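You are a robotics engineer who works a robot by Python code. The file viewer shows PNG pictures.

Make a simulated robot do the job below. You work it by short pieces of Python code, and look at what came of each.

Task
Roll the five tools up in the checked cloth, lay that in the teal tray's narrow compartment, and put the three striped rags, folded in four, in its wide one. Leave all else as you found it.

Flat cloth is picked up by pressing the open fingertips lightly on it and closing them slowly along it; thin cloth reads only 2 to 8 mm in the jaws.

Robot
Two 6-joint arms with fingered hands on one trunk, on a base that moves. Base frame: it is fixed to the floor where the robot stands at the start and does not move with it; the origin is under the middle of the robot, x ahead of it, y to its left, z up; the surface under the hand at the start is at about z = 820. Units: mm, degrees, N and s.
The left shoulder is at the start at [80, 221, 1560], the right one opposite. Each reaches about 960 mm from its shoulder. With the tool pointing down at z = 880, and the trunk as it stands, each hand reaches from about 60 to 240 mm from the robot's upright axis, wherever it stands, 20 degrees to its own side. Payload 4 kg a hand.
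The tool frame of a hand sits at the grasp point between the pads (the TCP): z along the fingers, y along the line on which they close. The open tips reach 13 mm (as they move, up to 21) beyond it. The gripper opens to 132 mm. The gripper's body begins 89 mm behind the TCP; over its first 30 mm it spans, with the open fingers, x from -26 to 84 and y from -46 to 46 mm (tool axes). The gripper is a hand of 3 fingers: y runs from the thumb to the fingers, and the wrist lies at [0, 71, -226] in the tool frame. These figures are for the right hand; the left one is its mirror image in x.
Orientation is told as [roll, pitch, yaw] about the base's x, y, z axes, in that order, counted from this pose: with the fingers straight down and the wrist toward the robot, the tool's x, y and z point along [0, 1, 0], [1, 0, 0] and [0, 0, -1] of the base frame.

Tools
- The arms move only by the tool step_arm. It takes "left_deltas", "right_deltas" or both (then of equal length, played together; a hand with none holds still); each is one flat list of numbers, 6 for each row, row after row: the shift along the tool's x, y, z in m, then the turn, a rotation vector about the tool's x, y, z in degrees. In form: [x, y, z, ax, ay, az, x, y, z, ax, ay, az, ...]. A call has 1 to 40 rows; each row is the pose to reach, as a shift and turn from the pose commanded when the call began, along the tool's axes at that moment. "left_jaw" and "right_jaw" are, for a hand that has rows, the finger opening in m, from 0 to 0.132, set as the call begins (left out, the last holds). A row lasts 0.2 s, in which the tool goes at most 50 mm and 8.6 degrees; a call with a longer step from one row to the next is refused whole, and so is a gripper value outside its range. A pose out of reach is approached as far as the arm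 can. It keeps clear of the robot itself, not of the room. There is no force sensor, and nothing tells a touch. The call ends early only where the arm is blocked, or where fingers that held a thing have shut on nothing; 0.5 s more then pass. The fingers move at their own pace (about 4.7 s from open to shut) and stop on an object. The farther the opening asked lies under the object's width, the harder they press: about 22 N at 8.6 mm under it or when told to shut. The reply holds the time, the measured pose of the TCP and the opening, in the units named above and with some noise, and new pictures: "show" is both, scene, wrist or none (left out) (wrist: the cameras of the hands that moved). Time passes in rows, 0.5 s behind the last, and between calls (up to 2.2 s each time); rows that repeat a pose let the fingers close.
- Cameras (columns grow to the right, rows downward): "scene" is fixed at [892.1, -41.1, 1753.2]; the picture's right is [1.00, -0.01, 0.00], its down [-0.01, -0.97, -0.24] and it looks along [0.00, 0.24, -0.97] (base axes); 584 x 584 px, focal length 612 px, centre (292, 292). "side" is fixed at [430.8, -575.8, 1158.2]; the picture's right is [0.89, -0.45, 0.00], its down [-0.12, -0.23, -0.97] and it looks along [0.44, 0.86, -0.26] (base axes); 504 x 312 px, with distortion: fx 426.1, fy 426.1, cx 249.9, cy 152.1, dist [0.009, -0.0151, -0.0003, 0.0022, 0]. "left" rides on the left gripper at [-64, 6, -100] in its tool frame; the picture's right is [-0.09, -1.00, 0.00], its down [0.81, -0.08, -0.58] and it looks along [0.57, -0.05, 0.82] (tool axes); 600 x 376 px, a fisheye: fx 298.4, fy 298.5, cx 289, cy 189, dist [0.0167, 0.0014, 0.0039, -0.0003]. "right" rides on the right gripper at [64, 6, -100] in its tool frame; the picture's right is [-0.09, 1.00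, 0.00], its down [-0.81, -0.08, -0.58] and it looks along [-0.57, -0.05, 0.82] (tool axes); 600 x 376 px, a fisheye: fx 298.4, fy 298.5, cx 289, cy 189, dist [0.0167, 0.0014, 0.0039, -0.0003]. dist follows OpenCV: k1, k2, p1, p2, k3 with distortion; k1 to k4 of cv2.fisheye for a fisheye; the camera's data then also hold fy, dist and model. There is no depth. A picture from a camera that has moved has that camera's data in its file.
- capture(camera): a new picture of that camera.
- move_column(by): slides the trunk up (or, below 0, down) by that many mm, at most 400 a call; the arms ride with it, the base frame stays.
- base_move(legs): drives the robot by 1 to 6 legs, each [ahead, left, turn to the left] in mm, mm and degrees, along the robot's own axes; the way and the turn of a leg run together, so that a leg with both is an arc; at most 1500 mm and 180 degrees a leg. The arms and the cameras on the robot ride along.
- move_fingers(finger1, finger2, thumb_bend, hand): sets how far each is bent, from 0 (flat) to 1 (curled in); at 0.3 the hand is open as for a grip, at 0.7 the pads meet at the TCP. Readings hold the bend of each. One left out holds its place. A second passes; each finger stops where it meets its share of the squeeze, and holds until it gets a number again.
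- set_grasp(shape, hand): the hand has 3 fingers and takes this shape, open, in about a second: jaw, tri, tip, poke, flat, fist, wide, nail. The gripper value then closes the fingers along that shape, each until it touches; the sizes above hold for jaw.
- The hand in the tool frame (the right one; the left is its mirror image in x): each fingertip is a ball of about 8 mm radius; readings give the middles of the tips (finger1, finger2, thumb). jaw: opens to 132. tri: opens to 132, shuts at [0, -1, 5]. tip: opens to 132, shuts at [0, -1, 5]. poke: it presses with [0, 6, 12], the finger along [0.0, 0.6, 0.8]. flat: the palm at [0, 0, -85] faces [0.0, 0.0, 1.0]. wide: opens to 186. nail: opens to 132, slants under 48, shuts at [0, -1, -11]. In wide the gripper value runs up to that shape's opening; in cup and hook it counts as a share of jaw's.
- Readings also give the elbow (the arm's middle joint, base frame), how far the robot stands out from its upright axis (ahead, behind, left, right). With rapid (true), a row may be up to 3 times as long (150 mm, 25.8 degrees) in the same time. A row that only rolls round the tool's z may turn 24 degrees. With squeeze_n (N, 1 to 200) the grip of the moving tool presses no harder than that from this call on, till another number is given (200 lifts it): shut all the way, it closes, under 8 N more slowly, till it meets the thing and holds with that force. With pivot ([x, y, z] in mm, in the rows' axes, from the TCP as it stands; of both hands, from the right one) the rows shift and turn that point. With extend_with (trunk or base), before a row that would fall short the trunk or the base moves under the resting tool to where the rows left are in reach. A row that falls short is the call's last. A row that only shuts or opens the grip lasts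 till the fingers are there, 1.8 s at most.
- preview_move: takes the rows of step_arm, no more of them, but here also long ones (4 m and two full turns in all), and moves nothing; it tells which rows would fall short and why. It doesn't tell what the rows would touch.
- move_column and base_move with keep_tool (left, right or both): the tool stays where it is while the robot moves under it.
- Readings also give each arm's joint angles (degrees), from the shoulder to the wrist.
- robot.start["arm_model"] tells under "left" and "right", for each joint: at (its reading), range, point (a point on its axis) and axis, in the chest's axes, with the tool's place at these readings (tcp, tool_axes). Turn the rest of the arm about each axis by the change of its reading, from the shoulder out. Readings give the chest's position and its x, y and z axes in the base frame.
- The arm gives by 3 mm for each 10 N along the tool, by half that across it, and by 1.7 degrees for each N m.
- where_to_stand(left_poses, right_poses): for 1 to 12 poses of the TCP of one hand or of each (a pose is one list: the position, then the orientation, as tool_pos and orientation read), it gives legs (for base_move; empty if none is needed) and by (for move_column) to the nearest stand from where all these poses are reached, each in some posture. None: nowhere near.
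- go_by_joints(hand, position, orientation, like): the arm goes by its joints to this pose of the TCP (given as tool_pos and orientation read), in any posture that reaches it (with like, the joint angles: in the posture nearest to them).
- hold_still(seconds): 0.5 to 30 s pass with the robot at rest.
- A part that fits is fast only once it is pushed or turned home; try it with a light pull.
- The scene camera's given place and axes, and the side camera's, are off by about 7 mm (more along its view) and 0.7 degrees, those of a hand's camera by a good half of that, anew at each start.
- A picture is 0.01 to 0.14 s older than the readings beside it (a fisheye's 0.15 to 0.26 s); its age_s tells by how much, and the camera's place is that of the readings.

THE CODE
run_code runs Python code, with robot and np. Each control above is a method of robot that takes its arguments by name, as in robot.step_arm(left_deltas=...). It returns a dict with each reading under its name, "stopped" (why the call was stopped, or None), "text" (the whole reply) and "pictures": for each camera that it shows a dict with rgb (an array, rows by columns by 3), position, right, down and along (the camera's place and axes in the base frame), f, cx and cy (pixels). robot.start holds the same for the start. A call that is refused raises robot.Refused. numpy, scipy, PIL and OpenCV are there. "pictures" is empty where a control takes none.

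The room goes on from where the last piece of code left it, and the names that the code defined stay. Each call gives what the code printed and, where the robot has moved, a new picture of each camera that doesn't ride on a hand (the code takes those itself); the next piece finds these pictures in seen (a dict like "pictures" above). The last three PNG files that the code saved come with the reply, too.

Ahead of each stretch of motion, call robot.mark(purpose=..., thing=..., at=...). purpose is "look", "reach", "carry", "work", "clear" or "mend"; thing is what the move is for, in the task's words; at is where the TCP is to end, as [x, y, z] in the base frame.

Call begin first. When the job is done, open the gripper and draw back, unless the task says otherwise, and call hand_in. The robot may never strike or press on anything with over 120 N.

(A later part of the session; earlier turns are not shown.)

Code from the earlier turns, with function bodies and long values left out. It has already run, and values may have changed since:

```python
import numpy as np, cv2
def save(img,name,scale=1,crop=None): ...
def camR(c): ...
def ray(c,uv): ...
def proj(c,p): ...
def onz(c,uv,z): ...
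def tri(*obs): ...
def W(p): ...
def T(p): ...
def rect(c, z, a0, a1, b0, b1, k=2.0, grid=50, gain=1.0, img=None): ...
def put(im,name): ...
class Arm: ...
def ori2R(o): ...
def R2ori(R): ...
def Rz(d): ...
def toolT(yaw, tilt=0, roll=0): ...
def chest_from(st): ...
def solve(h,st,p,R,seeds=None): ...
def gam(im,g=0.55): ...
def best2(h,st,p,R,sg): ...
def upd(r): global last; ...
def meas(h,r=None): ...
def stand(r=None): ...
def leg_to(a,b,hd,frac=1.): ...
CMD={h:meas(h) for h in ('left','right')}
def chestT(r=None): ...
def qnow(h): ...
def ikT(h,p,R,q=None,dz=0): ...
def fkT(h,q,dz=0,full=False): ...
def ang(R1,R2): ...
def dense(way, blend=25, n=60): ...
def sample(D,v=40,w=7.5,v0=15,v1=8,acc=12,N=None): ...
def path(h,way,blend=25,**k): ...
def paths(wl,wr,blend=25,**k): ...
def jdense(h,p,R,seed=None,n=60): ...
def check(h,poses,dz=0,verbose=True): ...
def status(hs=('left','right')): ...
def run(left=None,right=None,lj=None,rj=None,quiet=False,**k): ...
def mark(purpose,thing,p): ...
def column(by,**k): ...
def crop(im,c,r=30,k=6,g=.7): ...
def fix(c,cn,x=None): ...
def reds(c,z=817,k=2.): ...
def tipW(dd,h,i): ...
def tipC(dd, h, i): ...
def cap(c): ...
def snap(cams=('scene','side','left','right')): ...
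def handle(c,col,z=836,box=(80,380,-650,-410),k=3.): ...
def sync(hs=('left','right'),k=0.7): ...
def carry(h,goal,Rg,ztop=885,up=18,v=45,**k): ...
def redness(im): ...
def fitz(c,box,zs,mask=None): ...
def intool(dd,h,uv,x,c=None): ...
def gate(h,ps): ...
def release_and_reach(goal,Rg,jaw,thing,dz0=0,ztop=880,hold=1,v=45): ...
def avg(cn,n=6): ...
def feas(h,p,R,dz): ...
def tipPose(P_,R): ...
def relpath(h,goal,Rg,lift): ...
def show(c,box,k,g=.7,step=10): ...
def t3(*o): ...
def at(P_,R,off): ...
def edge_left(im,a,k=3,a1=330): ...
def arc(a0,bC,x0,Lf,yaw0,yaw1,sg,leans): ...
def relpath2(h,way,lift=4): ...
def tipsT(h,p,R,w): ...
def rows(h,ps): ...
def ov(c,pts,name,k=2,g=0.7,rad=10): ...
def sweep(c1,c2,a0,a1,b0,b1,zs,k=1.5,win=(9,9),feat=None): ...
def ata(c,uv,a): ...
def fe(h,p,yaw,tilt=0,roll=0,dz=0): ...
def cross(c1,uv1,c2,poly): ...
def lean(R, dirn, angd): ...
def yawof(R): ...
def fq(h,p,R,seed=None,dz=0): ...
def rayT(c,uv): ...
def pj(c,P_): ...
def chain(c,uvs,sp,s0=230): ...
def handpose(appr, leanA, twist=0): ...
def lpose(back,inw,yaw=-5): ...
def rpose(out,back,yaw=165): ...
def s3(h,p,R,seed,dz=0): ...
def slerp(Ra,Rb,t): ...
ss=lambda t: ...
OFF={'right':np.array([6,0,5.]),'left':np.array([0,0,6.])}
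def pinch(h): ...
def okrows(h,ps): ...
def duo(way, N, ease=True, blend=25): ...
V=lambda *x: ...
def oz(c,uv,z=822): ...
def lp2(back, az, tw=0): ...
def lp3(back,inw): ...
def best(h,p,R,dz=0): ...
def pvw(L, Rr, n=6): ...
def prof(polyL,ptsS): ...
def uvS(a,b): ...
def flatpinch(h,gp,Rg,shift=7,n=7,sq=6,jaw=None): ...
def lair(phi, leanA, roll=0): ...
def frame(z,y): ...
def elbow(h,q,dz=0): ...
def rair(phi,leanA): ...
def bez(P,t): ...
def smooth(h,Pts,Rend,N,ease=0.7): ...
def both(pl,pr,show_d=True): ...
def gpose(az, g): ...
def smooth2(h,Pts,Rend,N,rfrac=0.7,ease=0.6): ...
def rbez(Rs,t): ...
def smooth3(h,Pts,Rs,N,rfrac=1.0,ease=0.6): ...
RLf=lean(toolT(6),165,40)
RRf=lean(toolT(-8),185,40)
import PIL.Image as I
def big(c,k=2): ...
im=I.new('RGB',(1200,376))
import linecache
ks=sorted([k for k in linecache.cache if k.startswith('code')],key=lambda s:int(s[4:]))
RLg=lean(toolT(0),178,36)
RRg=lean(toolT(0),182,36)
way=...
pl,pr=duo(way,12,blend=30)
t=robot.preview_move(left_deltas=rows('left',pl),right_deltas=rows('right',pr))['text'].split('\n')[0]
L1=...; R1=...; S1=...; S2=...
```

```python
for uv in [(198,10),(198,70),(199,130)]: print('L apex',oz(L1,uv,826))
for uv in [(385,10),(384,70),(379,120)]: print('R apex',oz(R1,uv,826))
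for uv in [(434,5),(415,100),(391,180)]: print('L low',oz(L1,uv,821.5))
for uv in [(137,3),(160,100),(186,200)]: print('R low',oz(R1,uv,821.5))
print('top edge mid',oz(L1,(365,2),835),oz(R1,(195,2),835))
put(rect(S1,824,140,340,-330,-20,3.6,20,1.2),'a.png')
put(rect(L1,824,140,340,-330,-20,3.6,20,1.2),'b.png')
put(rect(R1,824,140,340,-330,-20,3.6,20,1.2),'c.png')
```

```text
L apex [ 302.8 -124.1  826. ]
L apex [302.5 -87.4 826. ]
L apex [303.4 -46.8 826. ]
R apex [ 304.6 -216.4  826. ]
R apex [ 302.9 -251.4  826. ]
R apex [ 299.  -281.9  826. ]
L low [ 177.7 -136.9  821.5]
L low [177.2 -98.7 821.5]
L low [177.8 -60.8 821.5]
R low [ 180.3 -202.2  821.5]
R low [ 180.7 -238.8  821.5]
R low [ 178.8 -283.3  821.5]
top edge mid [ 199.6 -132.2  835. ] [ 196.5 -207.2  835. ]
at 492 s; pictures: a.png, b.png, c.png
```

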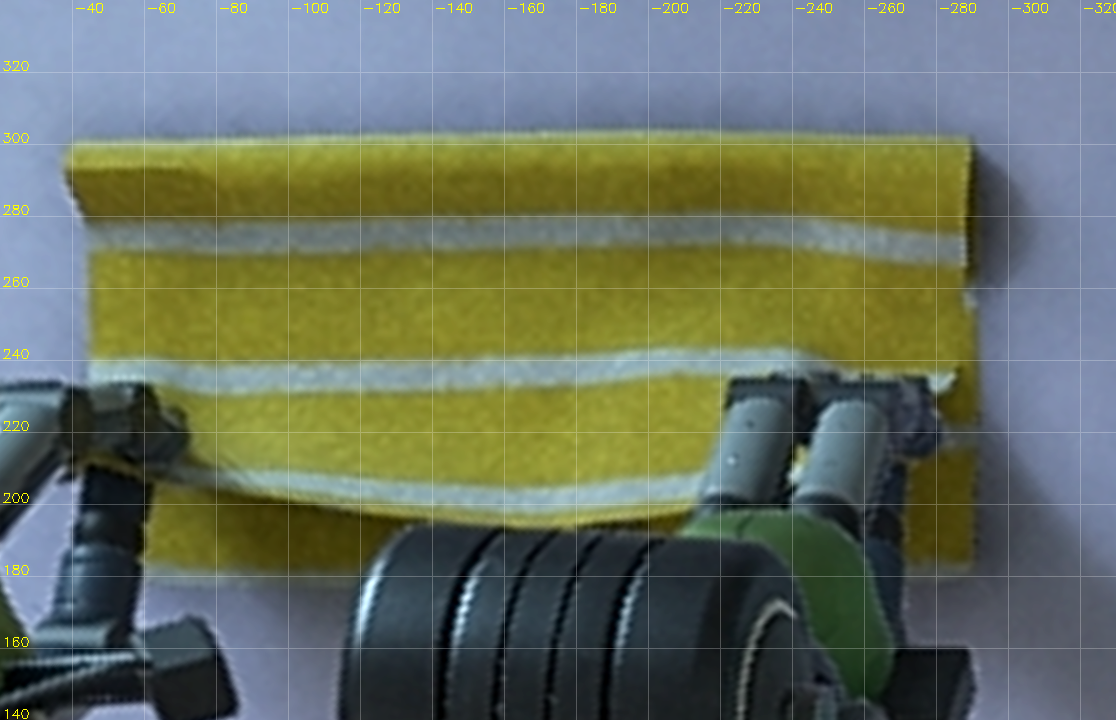

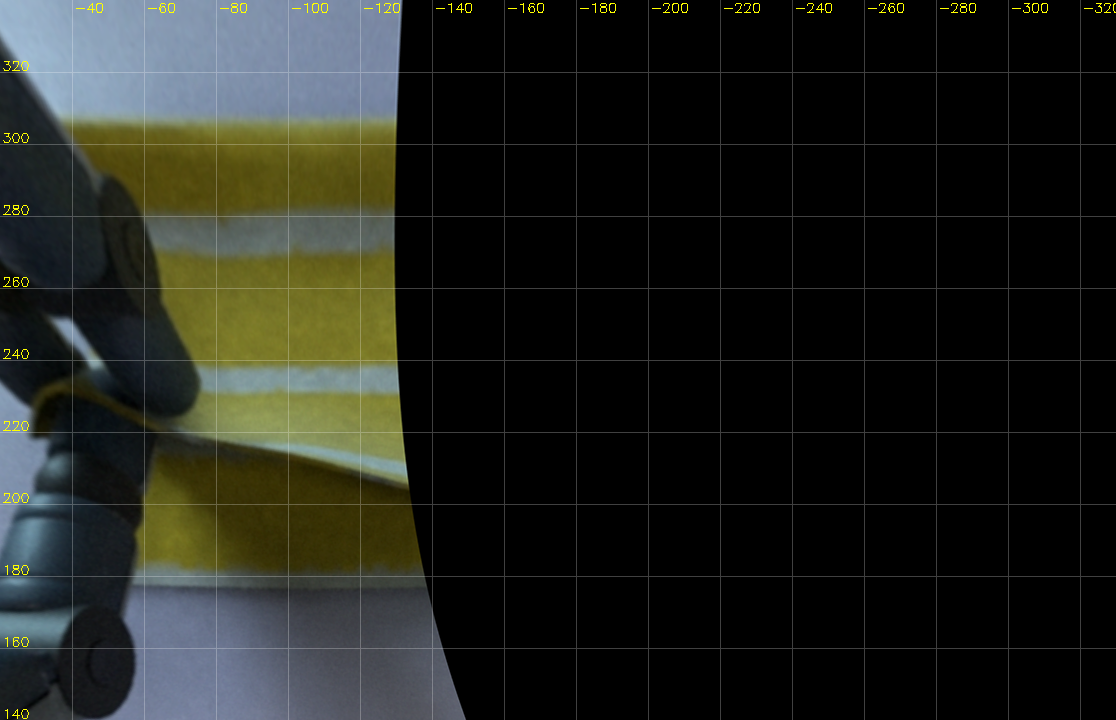

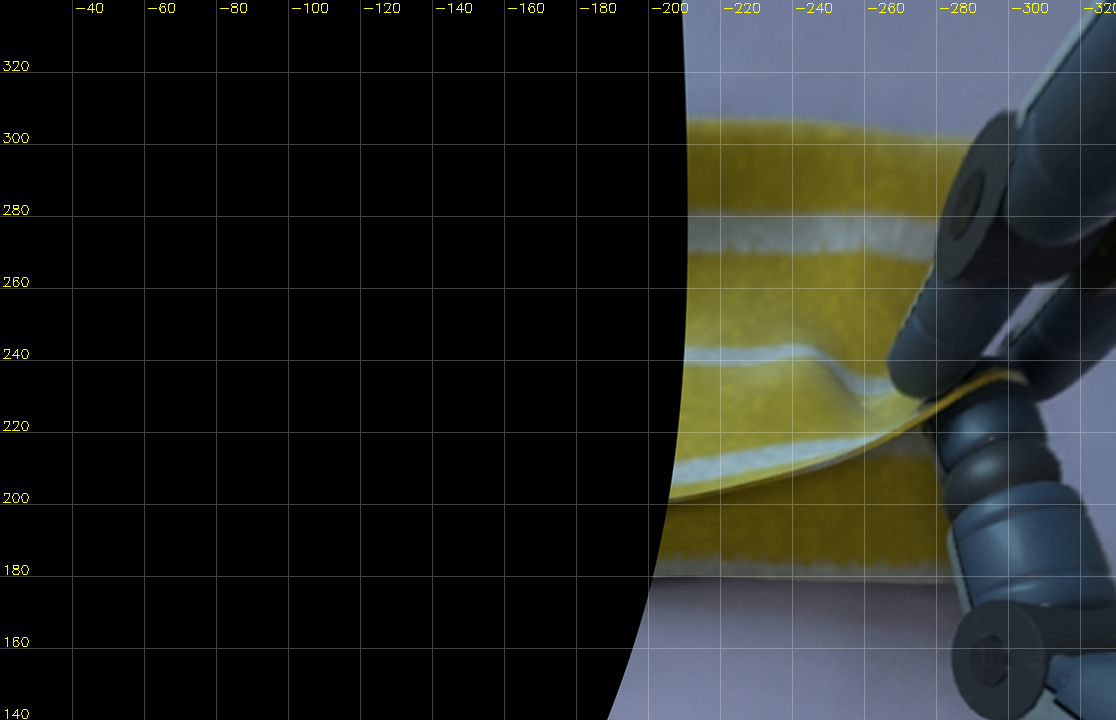

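```python
RLh=lean(toolT(0),178,31); RRh=lean(toolT(0),182,31)
pl,pr=duo([(V(201,-272,840),RRh,V(200,-65,840),RLh)],5,blend=5)
r=run(left=pl,right=pr)
L1=avg('left',2); R1=avg('right',2); S2=avg('side',3); S1=avg('scene',3)
put(rect(S1,824,140,340,-330,-20,3.6,20,1.2),'a.png')
A=np.array(rect(L1,824,140,340,-330,-20,3.6,20,1.2)); B=np.array(rect(R1,824,140,340,-330,-20,3.6,20,1.2))
I.fromarray(np.maximum(A,B)).save('b.png')
put(show(S2,(110,140,280,230),6.5,0.6,10),'c.png')
```

```text
(np.float64(4.7), np.float64(1.3)) (np.float64(4.5), np.float64(1.3))
left rows 5 min margin 35 err 0.0 q end [-31.  10.  63.   6. -80.  34.] elbow min 63 j6 -80..-77
right rows 5 min margin 32 err 0.0 q end [ -2.   3.  71.   1. -83.  -3.] elbow min 71 j6 -83..-80
left pos [196.8 -65.8 845.6] err [-0.1 -0.9  0.5] ang err 0.3 w 0.0 tips [[-11.7, 1.8, 5.9], [12.5, 2.4, 6.4], [0.5, -5.5, 5.4]] q [-31.   9.  64.   6. -80.  34.]
right pos [ 197.1 -272.5  845.5] err [-0.8 -0.4  0.4] ang err 0.1 w 0.0 tips [[12.2, 4.6, 6.4], [-12.3, 4.5, 5.5], [-0.7, -3.8, 5.9]] q [ -2.   2.  72.   1. -84.  -3.]
t 493.1 stopped None chest z 1575.6
wall 8
at 493 s; pictures: scene, side, a.png, b.png, c.png
```

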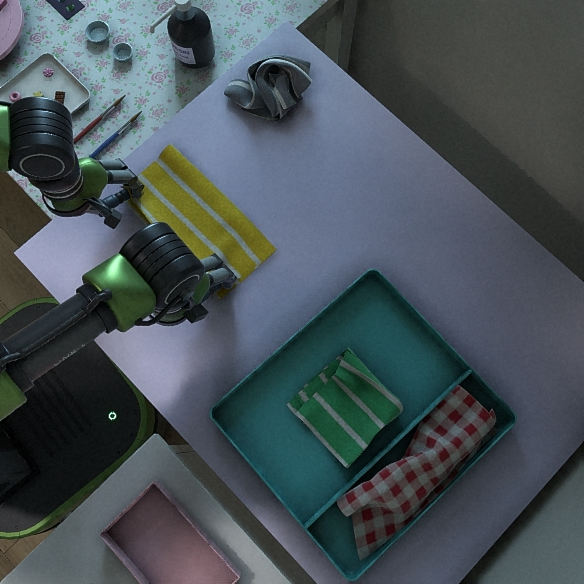

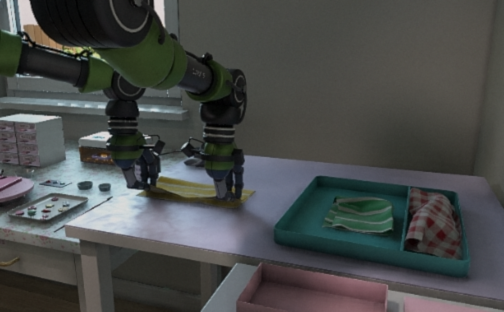

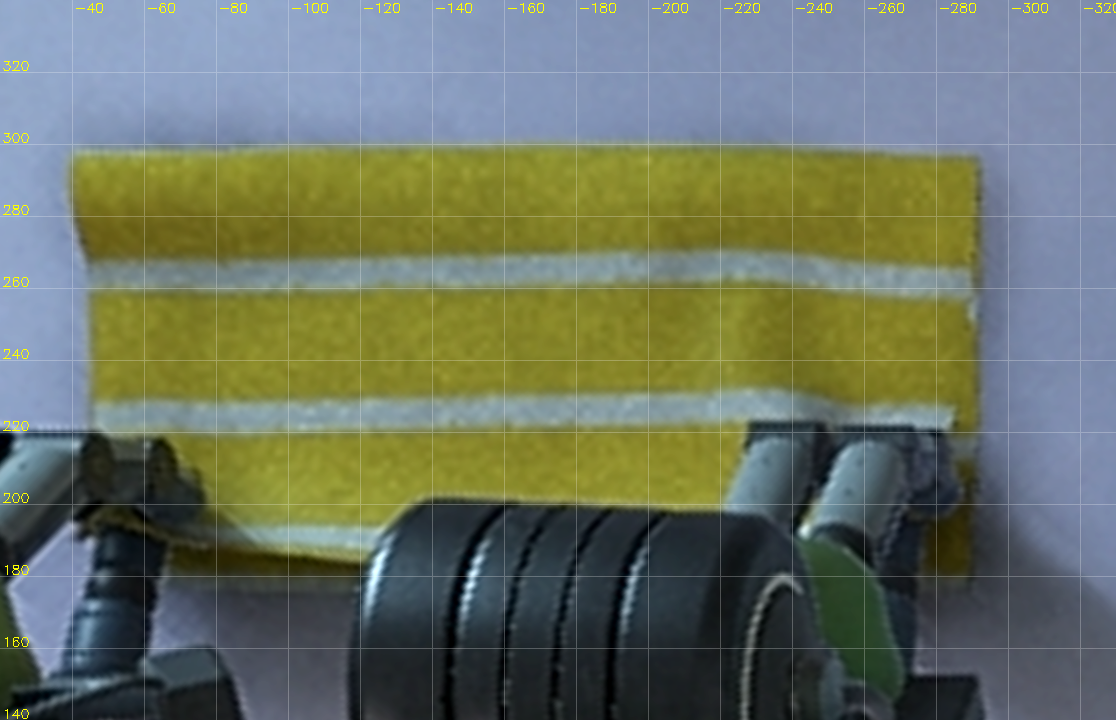

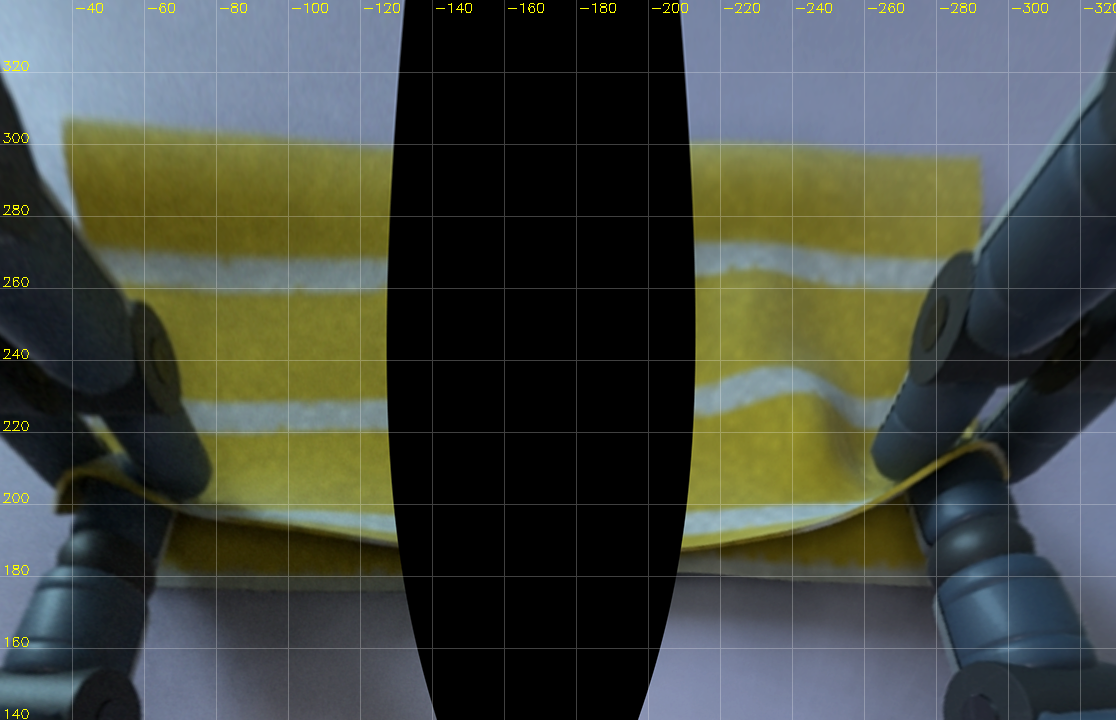

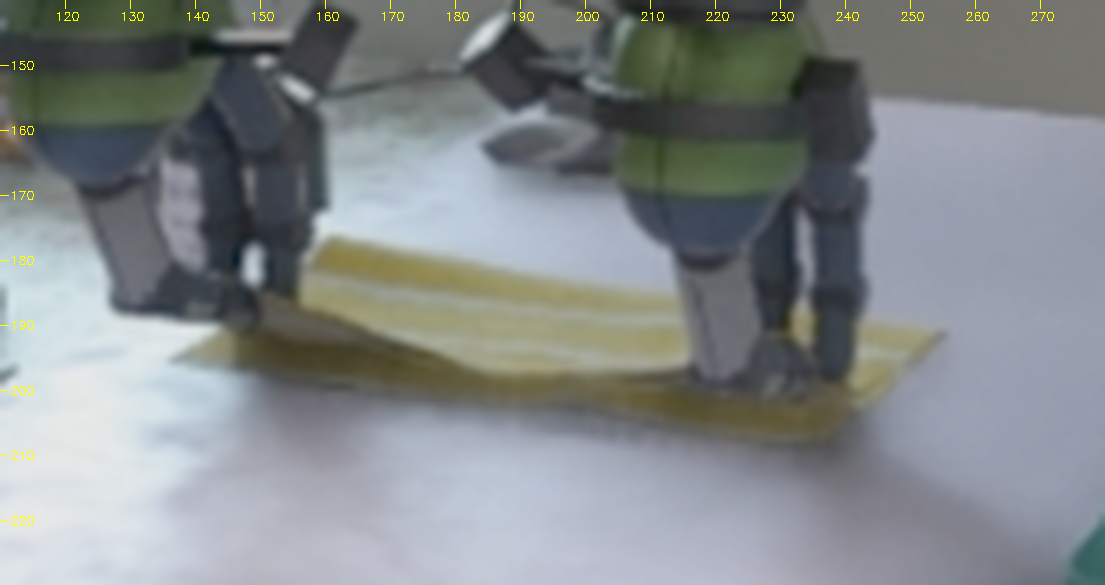

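```python
pR,RR=CMD['right']; pL,RLL=CMD['left']
Rg=toolT(90,2); gp=V(226,-172,834.8)
for dz in (0,-60,-134,-200):
    print(dz,s3('right',gp,Rg,None,dz),s3('right',(300,-535,852),toolT(88,-22,0),None,dz),s3('right',(305,-350,970),toolT(88,-10,6),None,dz),s3('right',(120,-350,970),toolT(88,-10,6),None,dz),s3('right',(120,-525,852),toolT(88,-22,0),None,dz),s3('left',(235,40,945),lean(toolT(55),170,25),None,dz))
pr=[(pR+V(-1.2*i,0,0.8*i),RR) for i in range(1,6)]
pl=[(pL+V(-1.2*i,0,0.8*i),RLL) for i in range(1,6)]
pr+=sample(dense([pr[-1],(pR+V(-28,-4,16),RR),(pR+V(-20,20,66),lean(toolT(35),190,22))],10),v=18,v0=5,v1=10,acc=5)
pl+=sample(dense([pl[-1],(pL+V(-28,6,16),RLL),(pL+V(-20,60,76),lean(toolT(30),165,26))],10),v=18,v0=5,v1=10,acc=5)
pl,pr=both(pl,pr)
```

```text
0 29/-40/-79/-55 31/-17/-58/-110! 67/-30/-83/-90 104/-29/-88/-97 57/-16/-63/-121 90/36/-85/55
-60 55/-39/-92/-66 8/-19/-52/-106! 77/-30/-92/-95 113/-29/-96/-102 72/-15/-74/-124 100/36/-94/61
-134 73/-40/-103/-75 36/-17/-71/-112 87/-30/-102/-101 122/-31/-107/-108 86/-14/-87/-127 110/37/-103/68
-200 84/-43/-112/-83 53/-16/-85/-116 93/-32/-110/-106 129/-33/-115/-115! 96/-15/-97/-130 118/39/-112/76
13 (np.float64(17.7), np.float64(7.1)) (np.float64(13.0), np.float64(7.4))
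left rows 13 min margin 26 err 0.0 q end [-15.  -3.  91.  27. -89.  43.] elbow min 64 j6 -89..-80
right rows 13 min margin 15 err 0.0 q end [ -10.    1.   86.  -17. -100.  -28.] elbow min 72 j6 -100..-84
[207, 207, 207, 207, 207, 209, 213, 219, 225, 232, 238, 243, 246]
every row is in reach
at 493 s; pictures: scene, side
```

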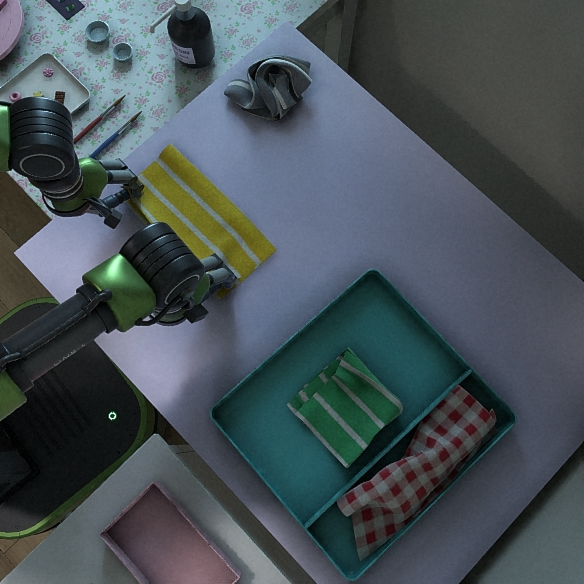

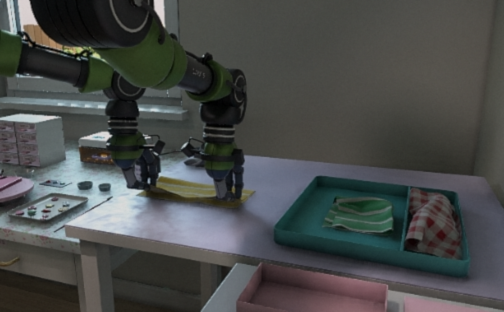

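```python
pr=[(pR+V(-1.2*i,0,0.8*i),RR) for i in range(1,6)]
pl=[(pL+V(-1.2*i,0,0.8*i),RLL) for i in range(1,6)]
pr+=sample(dense([pr[-1],(pR+V(-28,-4,16),RR),(V(185,-245,905),lean(toolT(35),190,18)),(gp+V(0,0,44),Rg)],14),v=20,w=7.5,v0=5,v1=6,acc=5)
pl+=sample(dense([pl[-1],(pL+V(-28,6,16),RLL),(V(190,-10,925),lean(toolT(30),165,27)),(V(235,40,945),lean(toolT(55),170,25))],14),v=16,w=6,v0=5,v1=6,acc=5)
print(len(pl),len(pr))
pl,pr=both(pl,pr)
print(s3('right',gp+V(0,0,44),Rg,None,-134))
mark('clear','yellow striped rag',gp+V(0,0,44))
r=run(left=pl,right=pr,lj=28,rj=28)
L1=avg('left',2); R1=avg('right',3); S2=avg('side',5); S1=avg('scene',3)
put(rect(L1,824,140,340,-330,-20,3.6,20,1.2),'a.png')
put(rect(R1,824,140,340,-330,-20,3.6,20,1.2),'b.png')
put(show(S2,(110,140,280,230),6.5,0.6,10),'c.png')
```

```text
19 22
22 (np.float64(15.0), np.float64(5.6)) (np.float64(11.6), np.float64(7.2))
left rows 22 min margin 27 err 0.0 q end [ -5.   0.  90.  36. -85.  55.] elbow min 64 j6 -88..-80
right rows 22 min margin 13 err 0.0 q end [-25.  22.  50. -39. -89. -64.] elbow min 50 j6 -102..-84
[207, 207, 207, 207, 207, 209, 213, 216, 219, 221, 224, 226, 227, 230, 233, 236, 239, 239, 235, 229, 225, 222]
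every row is in reach
80/-42/-109/-80
left pos [234.5  41.  944.9] err [-0.5  1.  -0.1] ang err 0.2 w 29.9 tips [[-12.0, 22.4, 5.2], [12.6, 22.2, 4.3], [0.3, -23.7, 3.6]] q [ -5.  -0.  91.  36. -86.  55.]
right pos [ 225.1 -171.3  879.1] err [-0.9  0.7  0.3] ang err 0.2 w 29.6 tips [[12.3, 22.5, 4.8], [-11.2, 21.5, 5.2], [0.3, -22.5, 4.6]] q [-25.  21.  52. -39. -90. -64.]
t 498.1 stopped None chest z 1575.6
wall 10
at 498 s; pictures: scene, side, a.png, b.png, c.png
```

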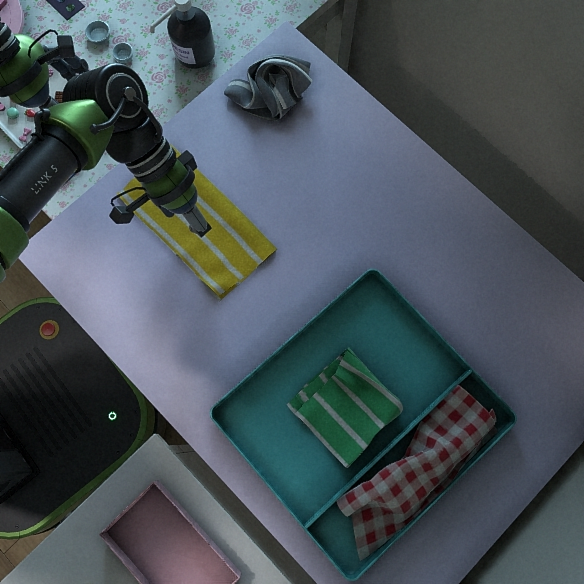

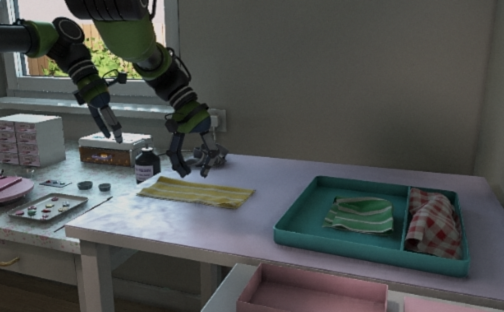

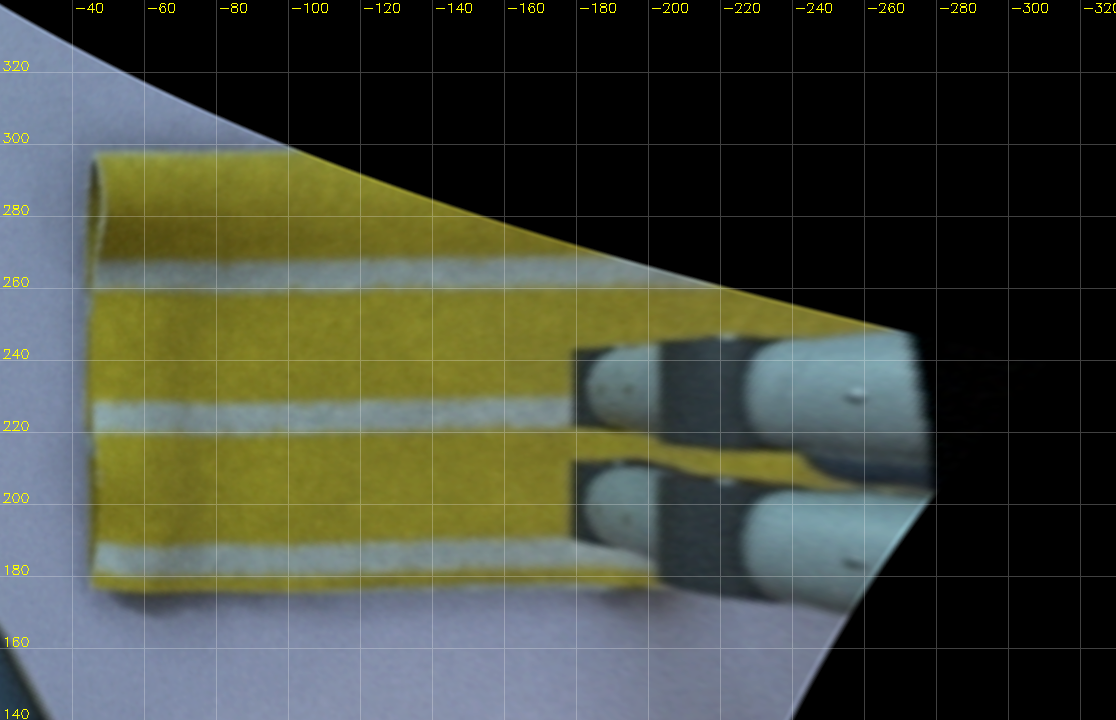

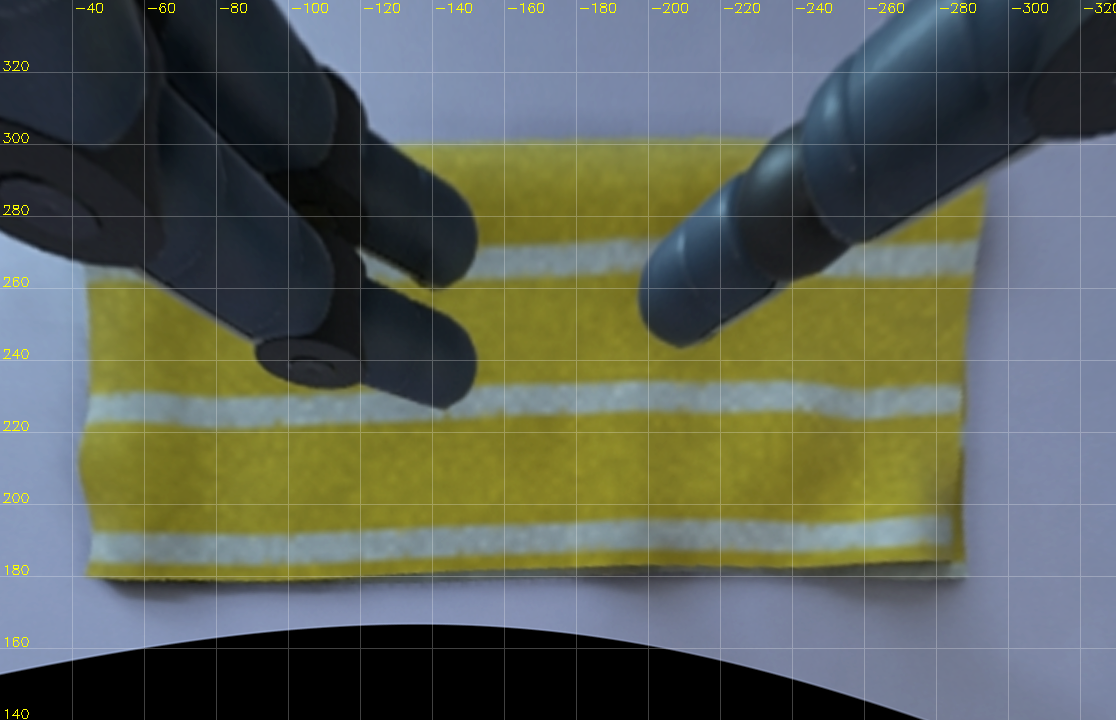

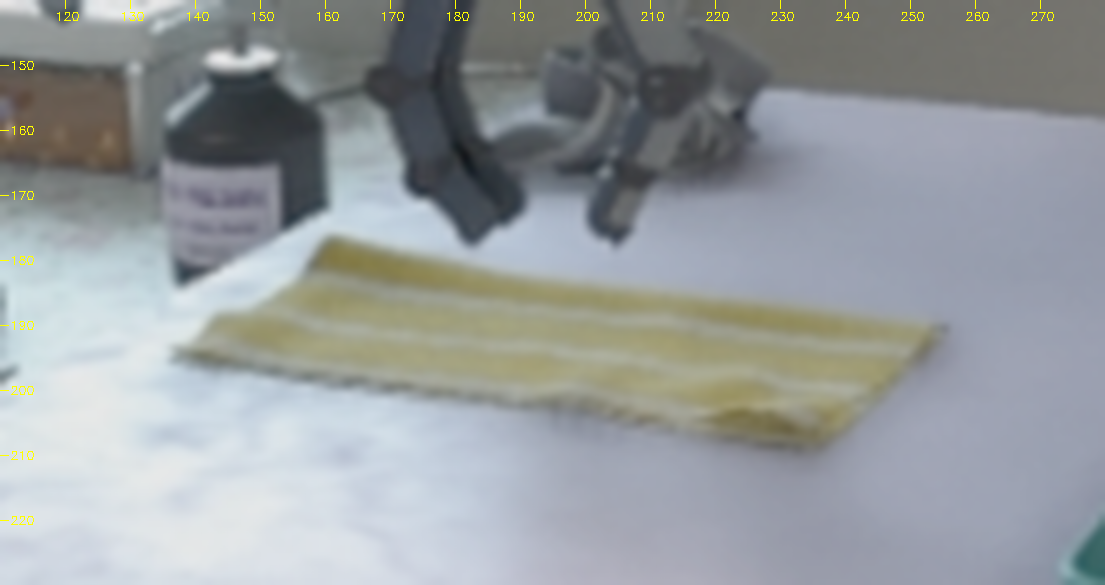

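```python
mark('reach','yellow striped rag',V(227,-172,835))
column(-134,keep_tool='both'); sync(k=0.7); status()
gp=V(227,-172,834.8)
r=flatpinch('right',gp,Rg,shift=12,n=11,jaw=45)
R1=avg('right',3); S1=avg('scene',3); S2=avg('side',4); L1=avg('left',2)
ov(R1,[],'a.png'); put(rect(L1,824,140,340,-330,-20,3.6,20,1.2),'b.png'); put(show(S2,(130,140,280,230),7,0.6,10),'c.png')
```

```text
left pos [235.5  40.6 945.1] err [0.1 0.2 0. ] ang err 0.1 w 29.9 tips [[-12.0, 22.4, 5.2], [12.6, 22.2, 4.3], [0.3, -23.7, 3.6]] q [  -5.    1.  111.   37. -104.   69.]
right pos [ 225.5 -171.7  879.8] err [-0.1  0.1  0.3] ang err 0.0 w 29.6 tips [[12.3, 22.5, 4.8], [-11.2, 21.5, 5.2], [0.3, -22.5, 4.6]] q [ -25.   16.   82.  -42. -109.  -80.]
t 500.8 stopped None chest z 1442.4
right rows 6 min margin 7 err 0.0 q end [ -25.   17.   72.  -40. -103.  -75.] elbow min 72 j6 -108..-103
right pos [ 226.8 -158.6  836.9] err [-0.2  1.4  2.1] ang err 0.4 w 0.0 tips [[11.8, 4.1, 5.9], [-12.0, 4.2, 5.4], [0.2, -11.2, 5.2]] q [ -26.   17.   73.  -40. -104.  -74.]
t 505.1 stopped None chest z 1442.4
wall 10
at 506 s; pictures: scene, side, a.png, b.png, c.png
```

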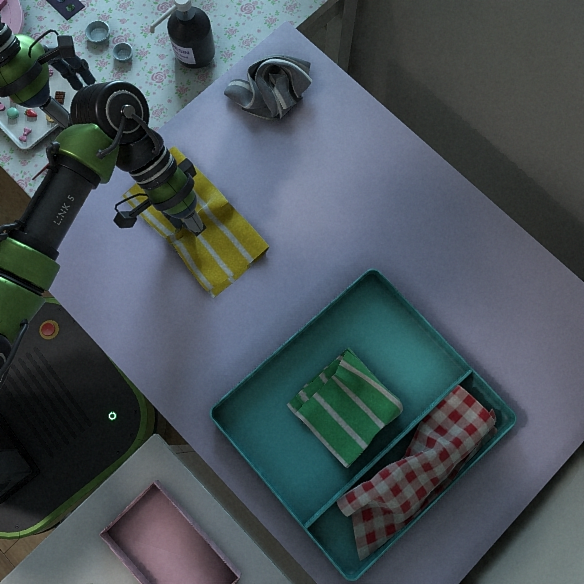

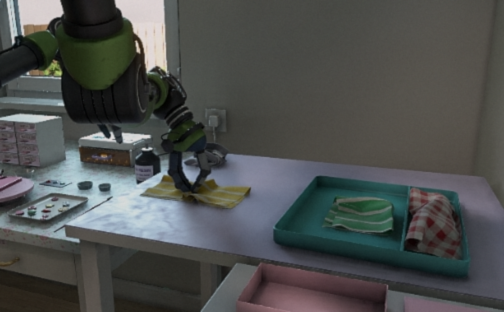

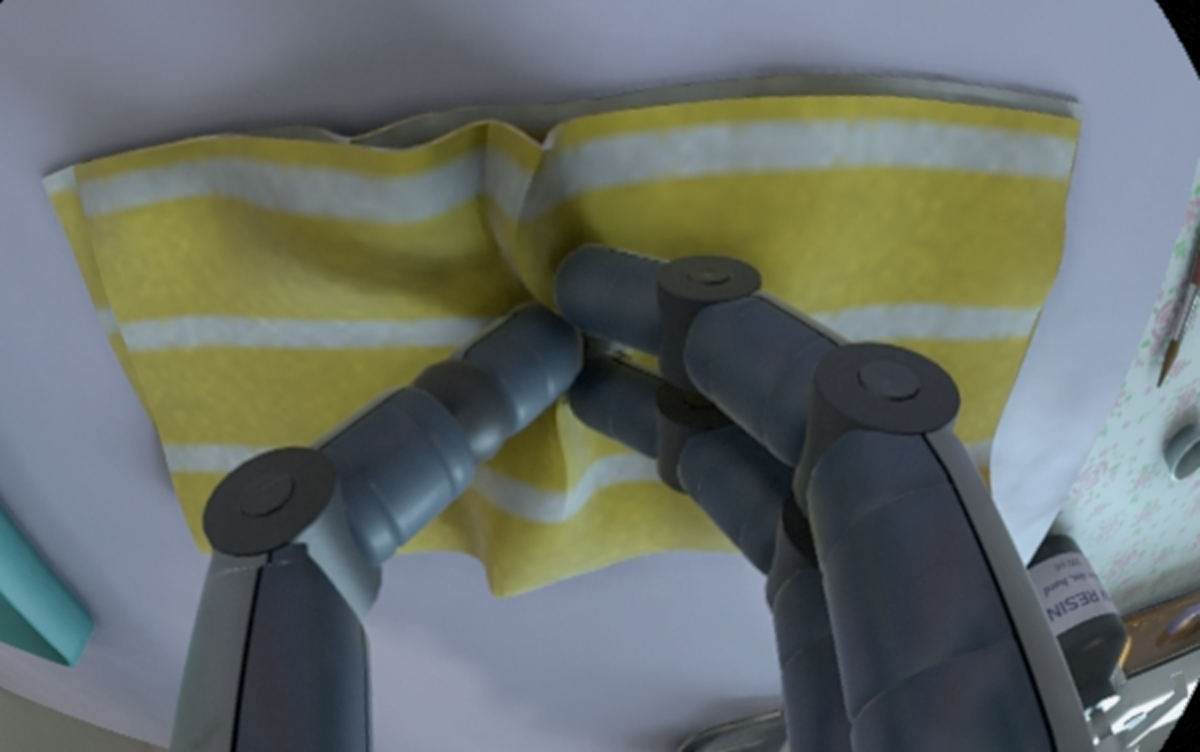

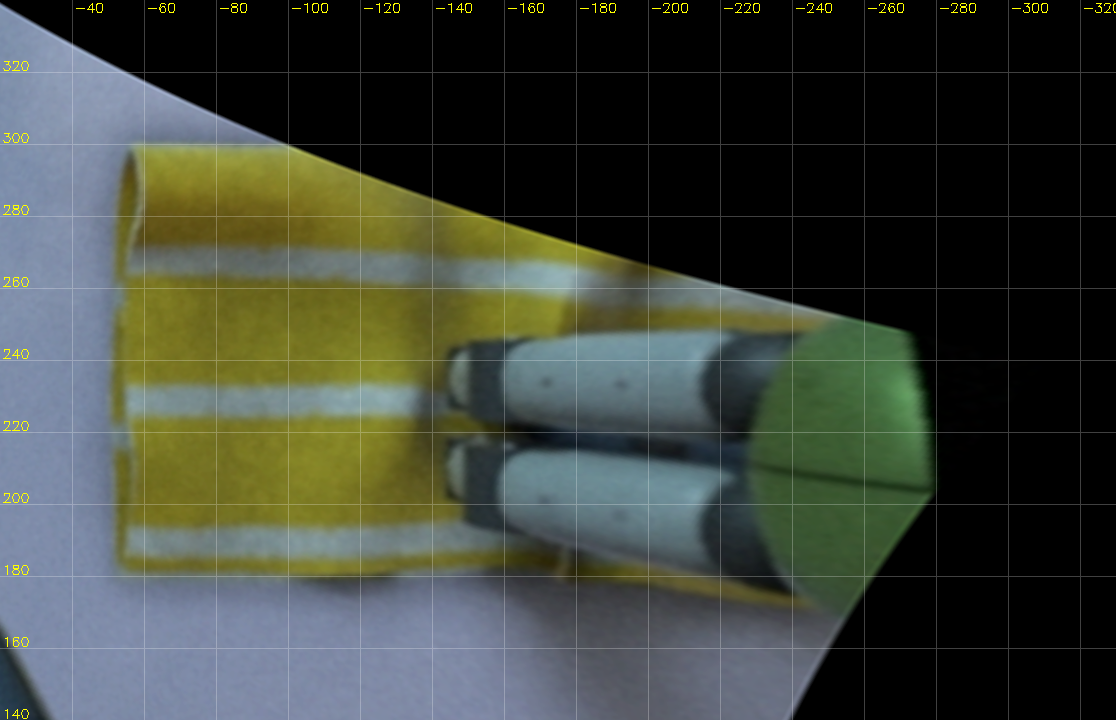

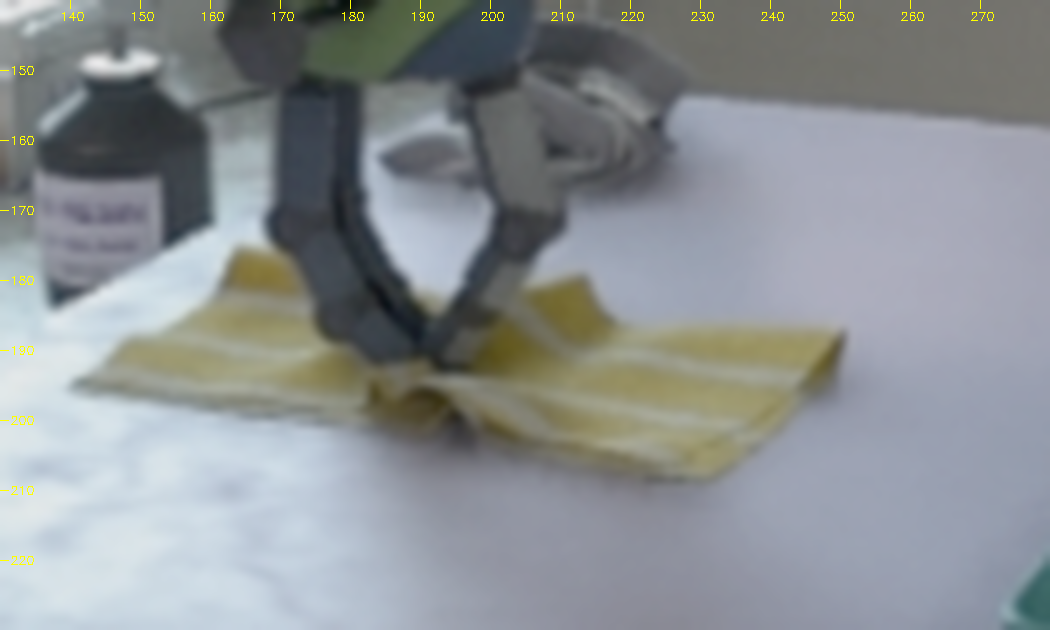

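```python
p0,R0=CMD['right']
Rt=toolT(90,-7,3)
pr=[(p0+V(0,0,1.5),R0),(p0+V(0,0,3),R0)]
pr+=sample(dense([pr[-1],(p0+V(0,-2,35),toolT(90,-2,1)),(p0+V(0,-8,80),Rt)],15),v=16,v0=4,v1=6,acc=4); gate('right',pr)
mark('work','yellow striped rag',pr[-1][0])
r=run(right=pr,rj=0,squeeze_n=9)
R1=avg('right',3); S1=avg('scene',3); S2=avg('side',4); L1=avg('left',2)
ov(R1,[],'a.png'); ov(L1,[],'b.png'); put(show(S2,(130,120,280,230),7,0.6,10),'c.png')
```

```text
right rows 10 min margin 5 err 0.0 q end [ -21.   14.   91.  -35. -110.  -83.] elbow min 72 j6 -110..-104
right pos [ 227.  -167.6  915. ] err [-0.   0.4  0.2] ang err 0.2 w 0.0 tips [[11.8, 3.5, 4.9], [-12.1, 2.4, 6.0], [0.4, -8.3, 4.0]] q [ -22.   14.   93.  -35. -110.  -84.]
t 508.1 stopped None chest z 1442.4
wall 8
at 508 s; pictures: scene, side, a.png, b.png, c.png
```

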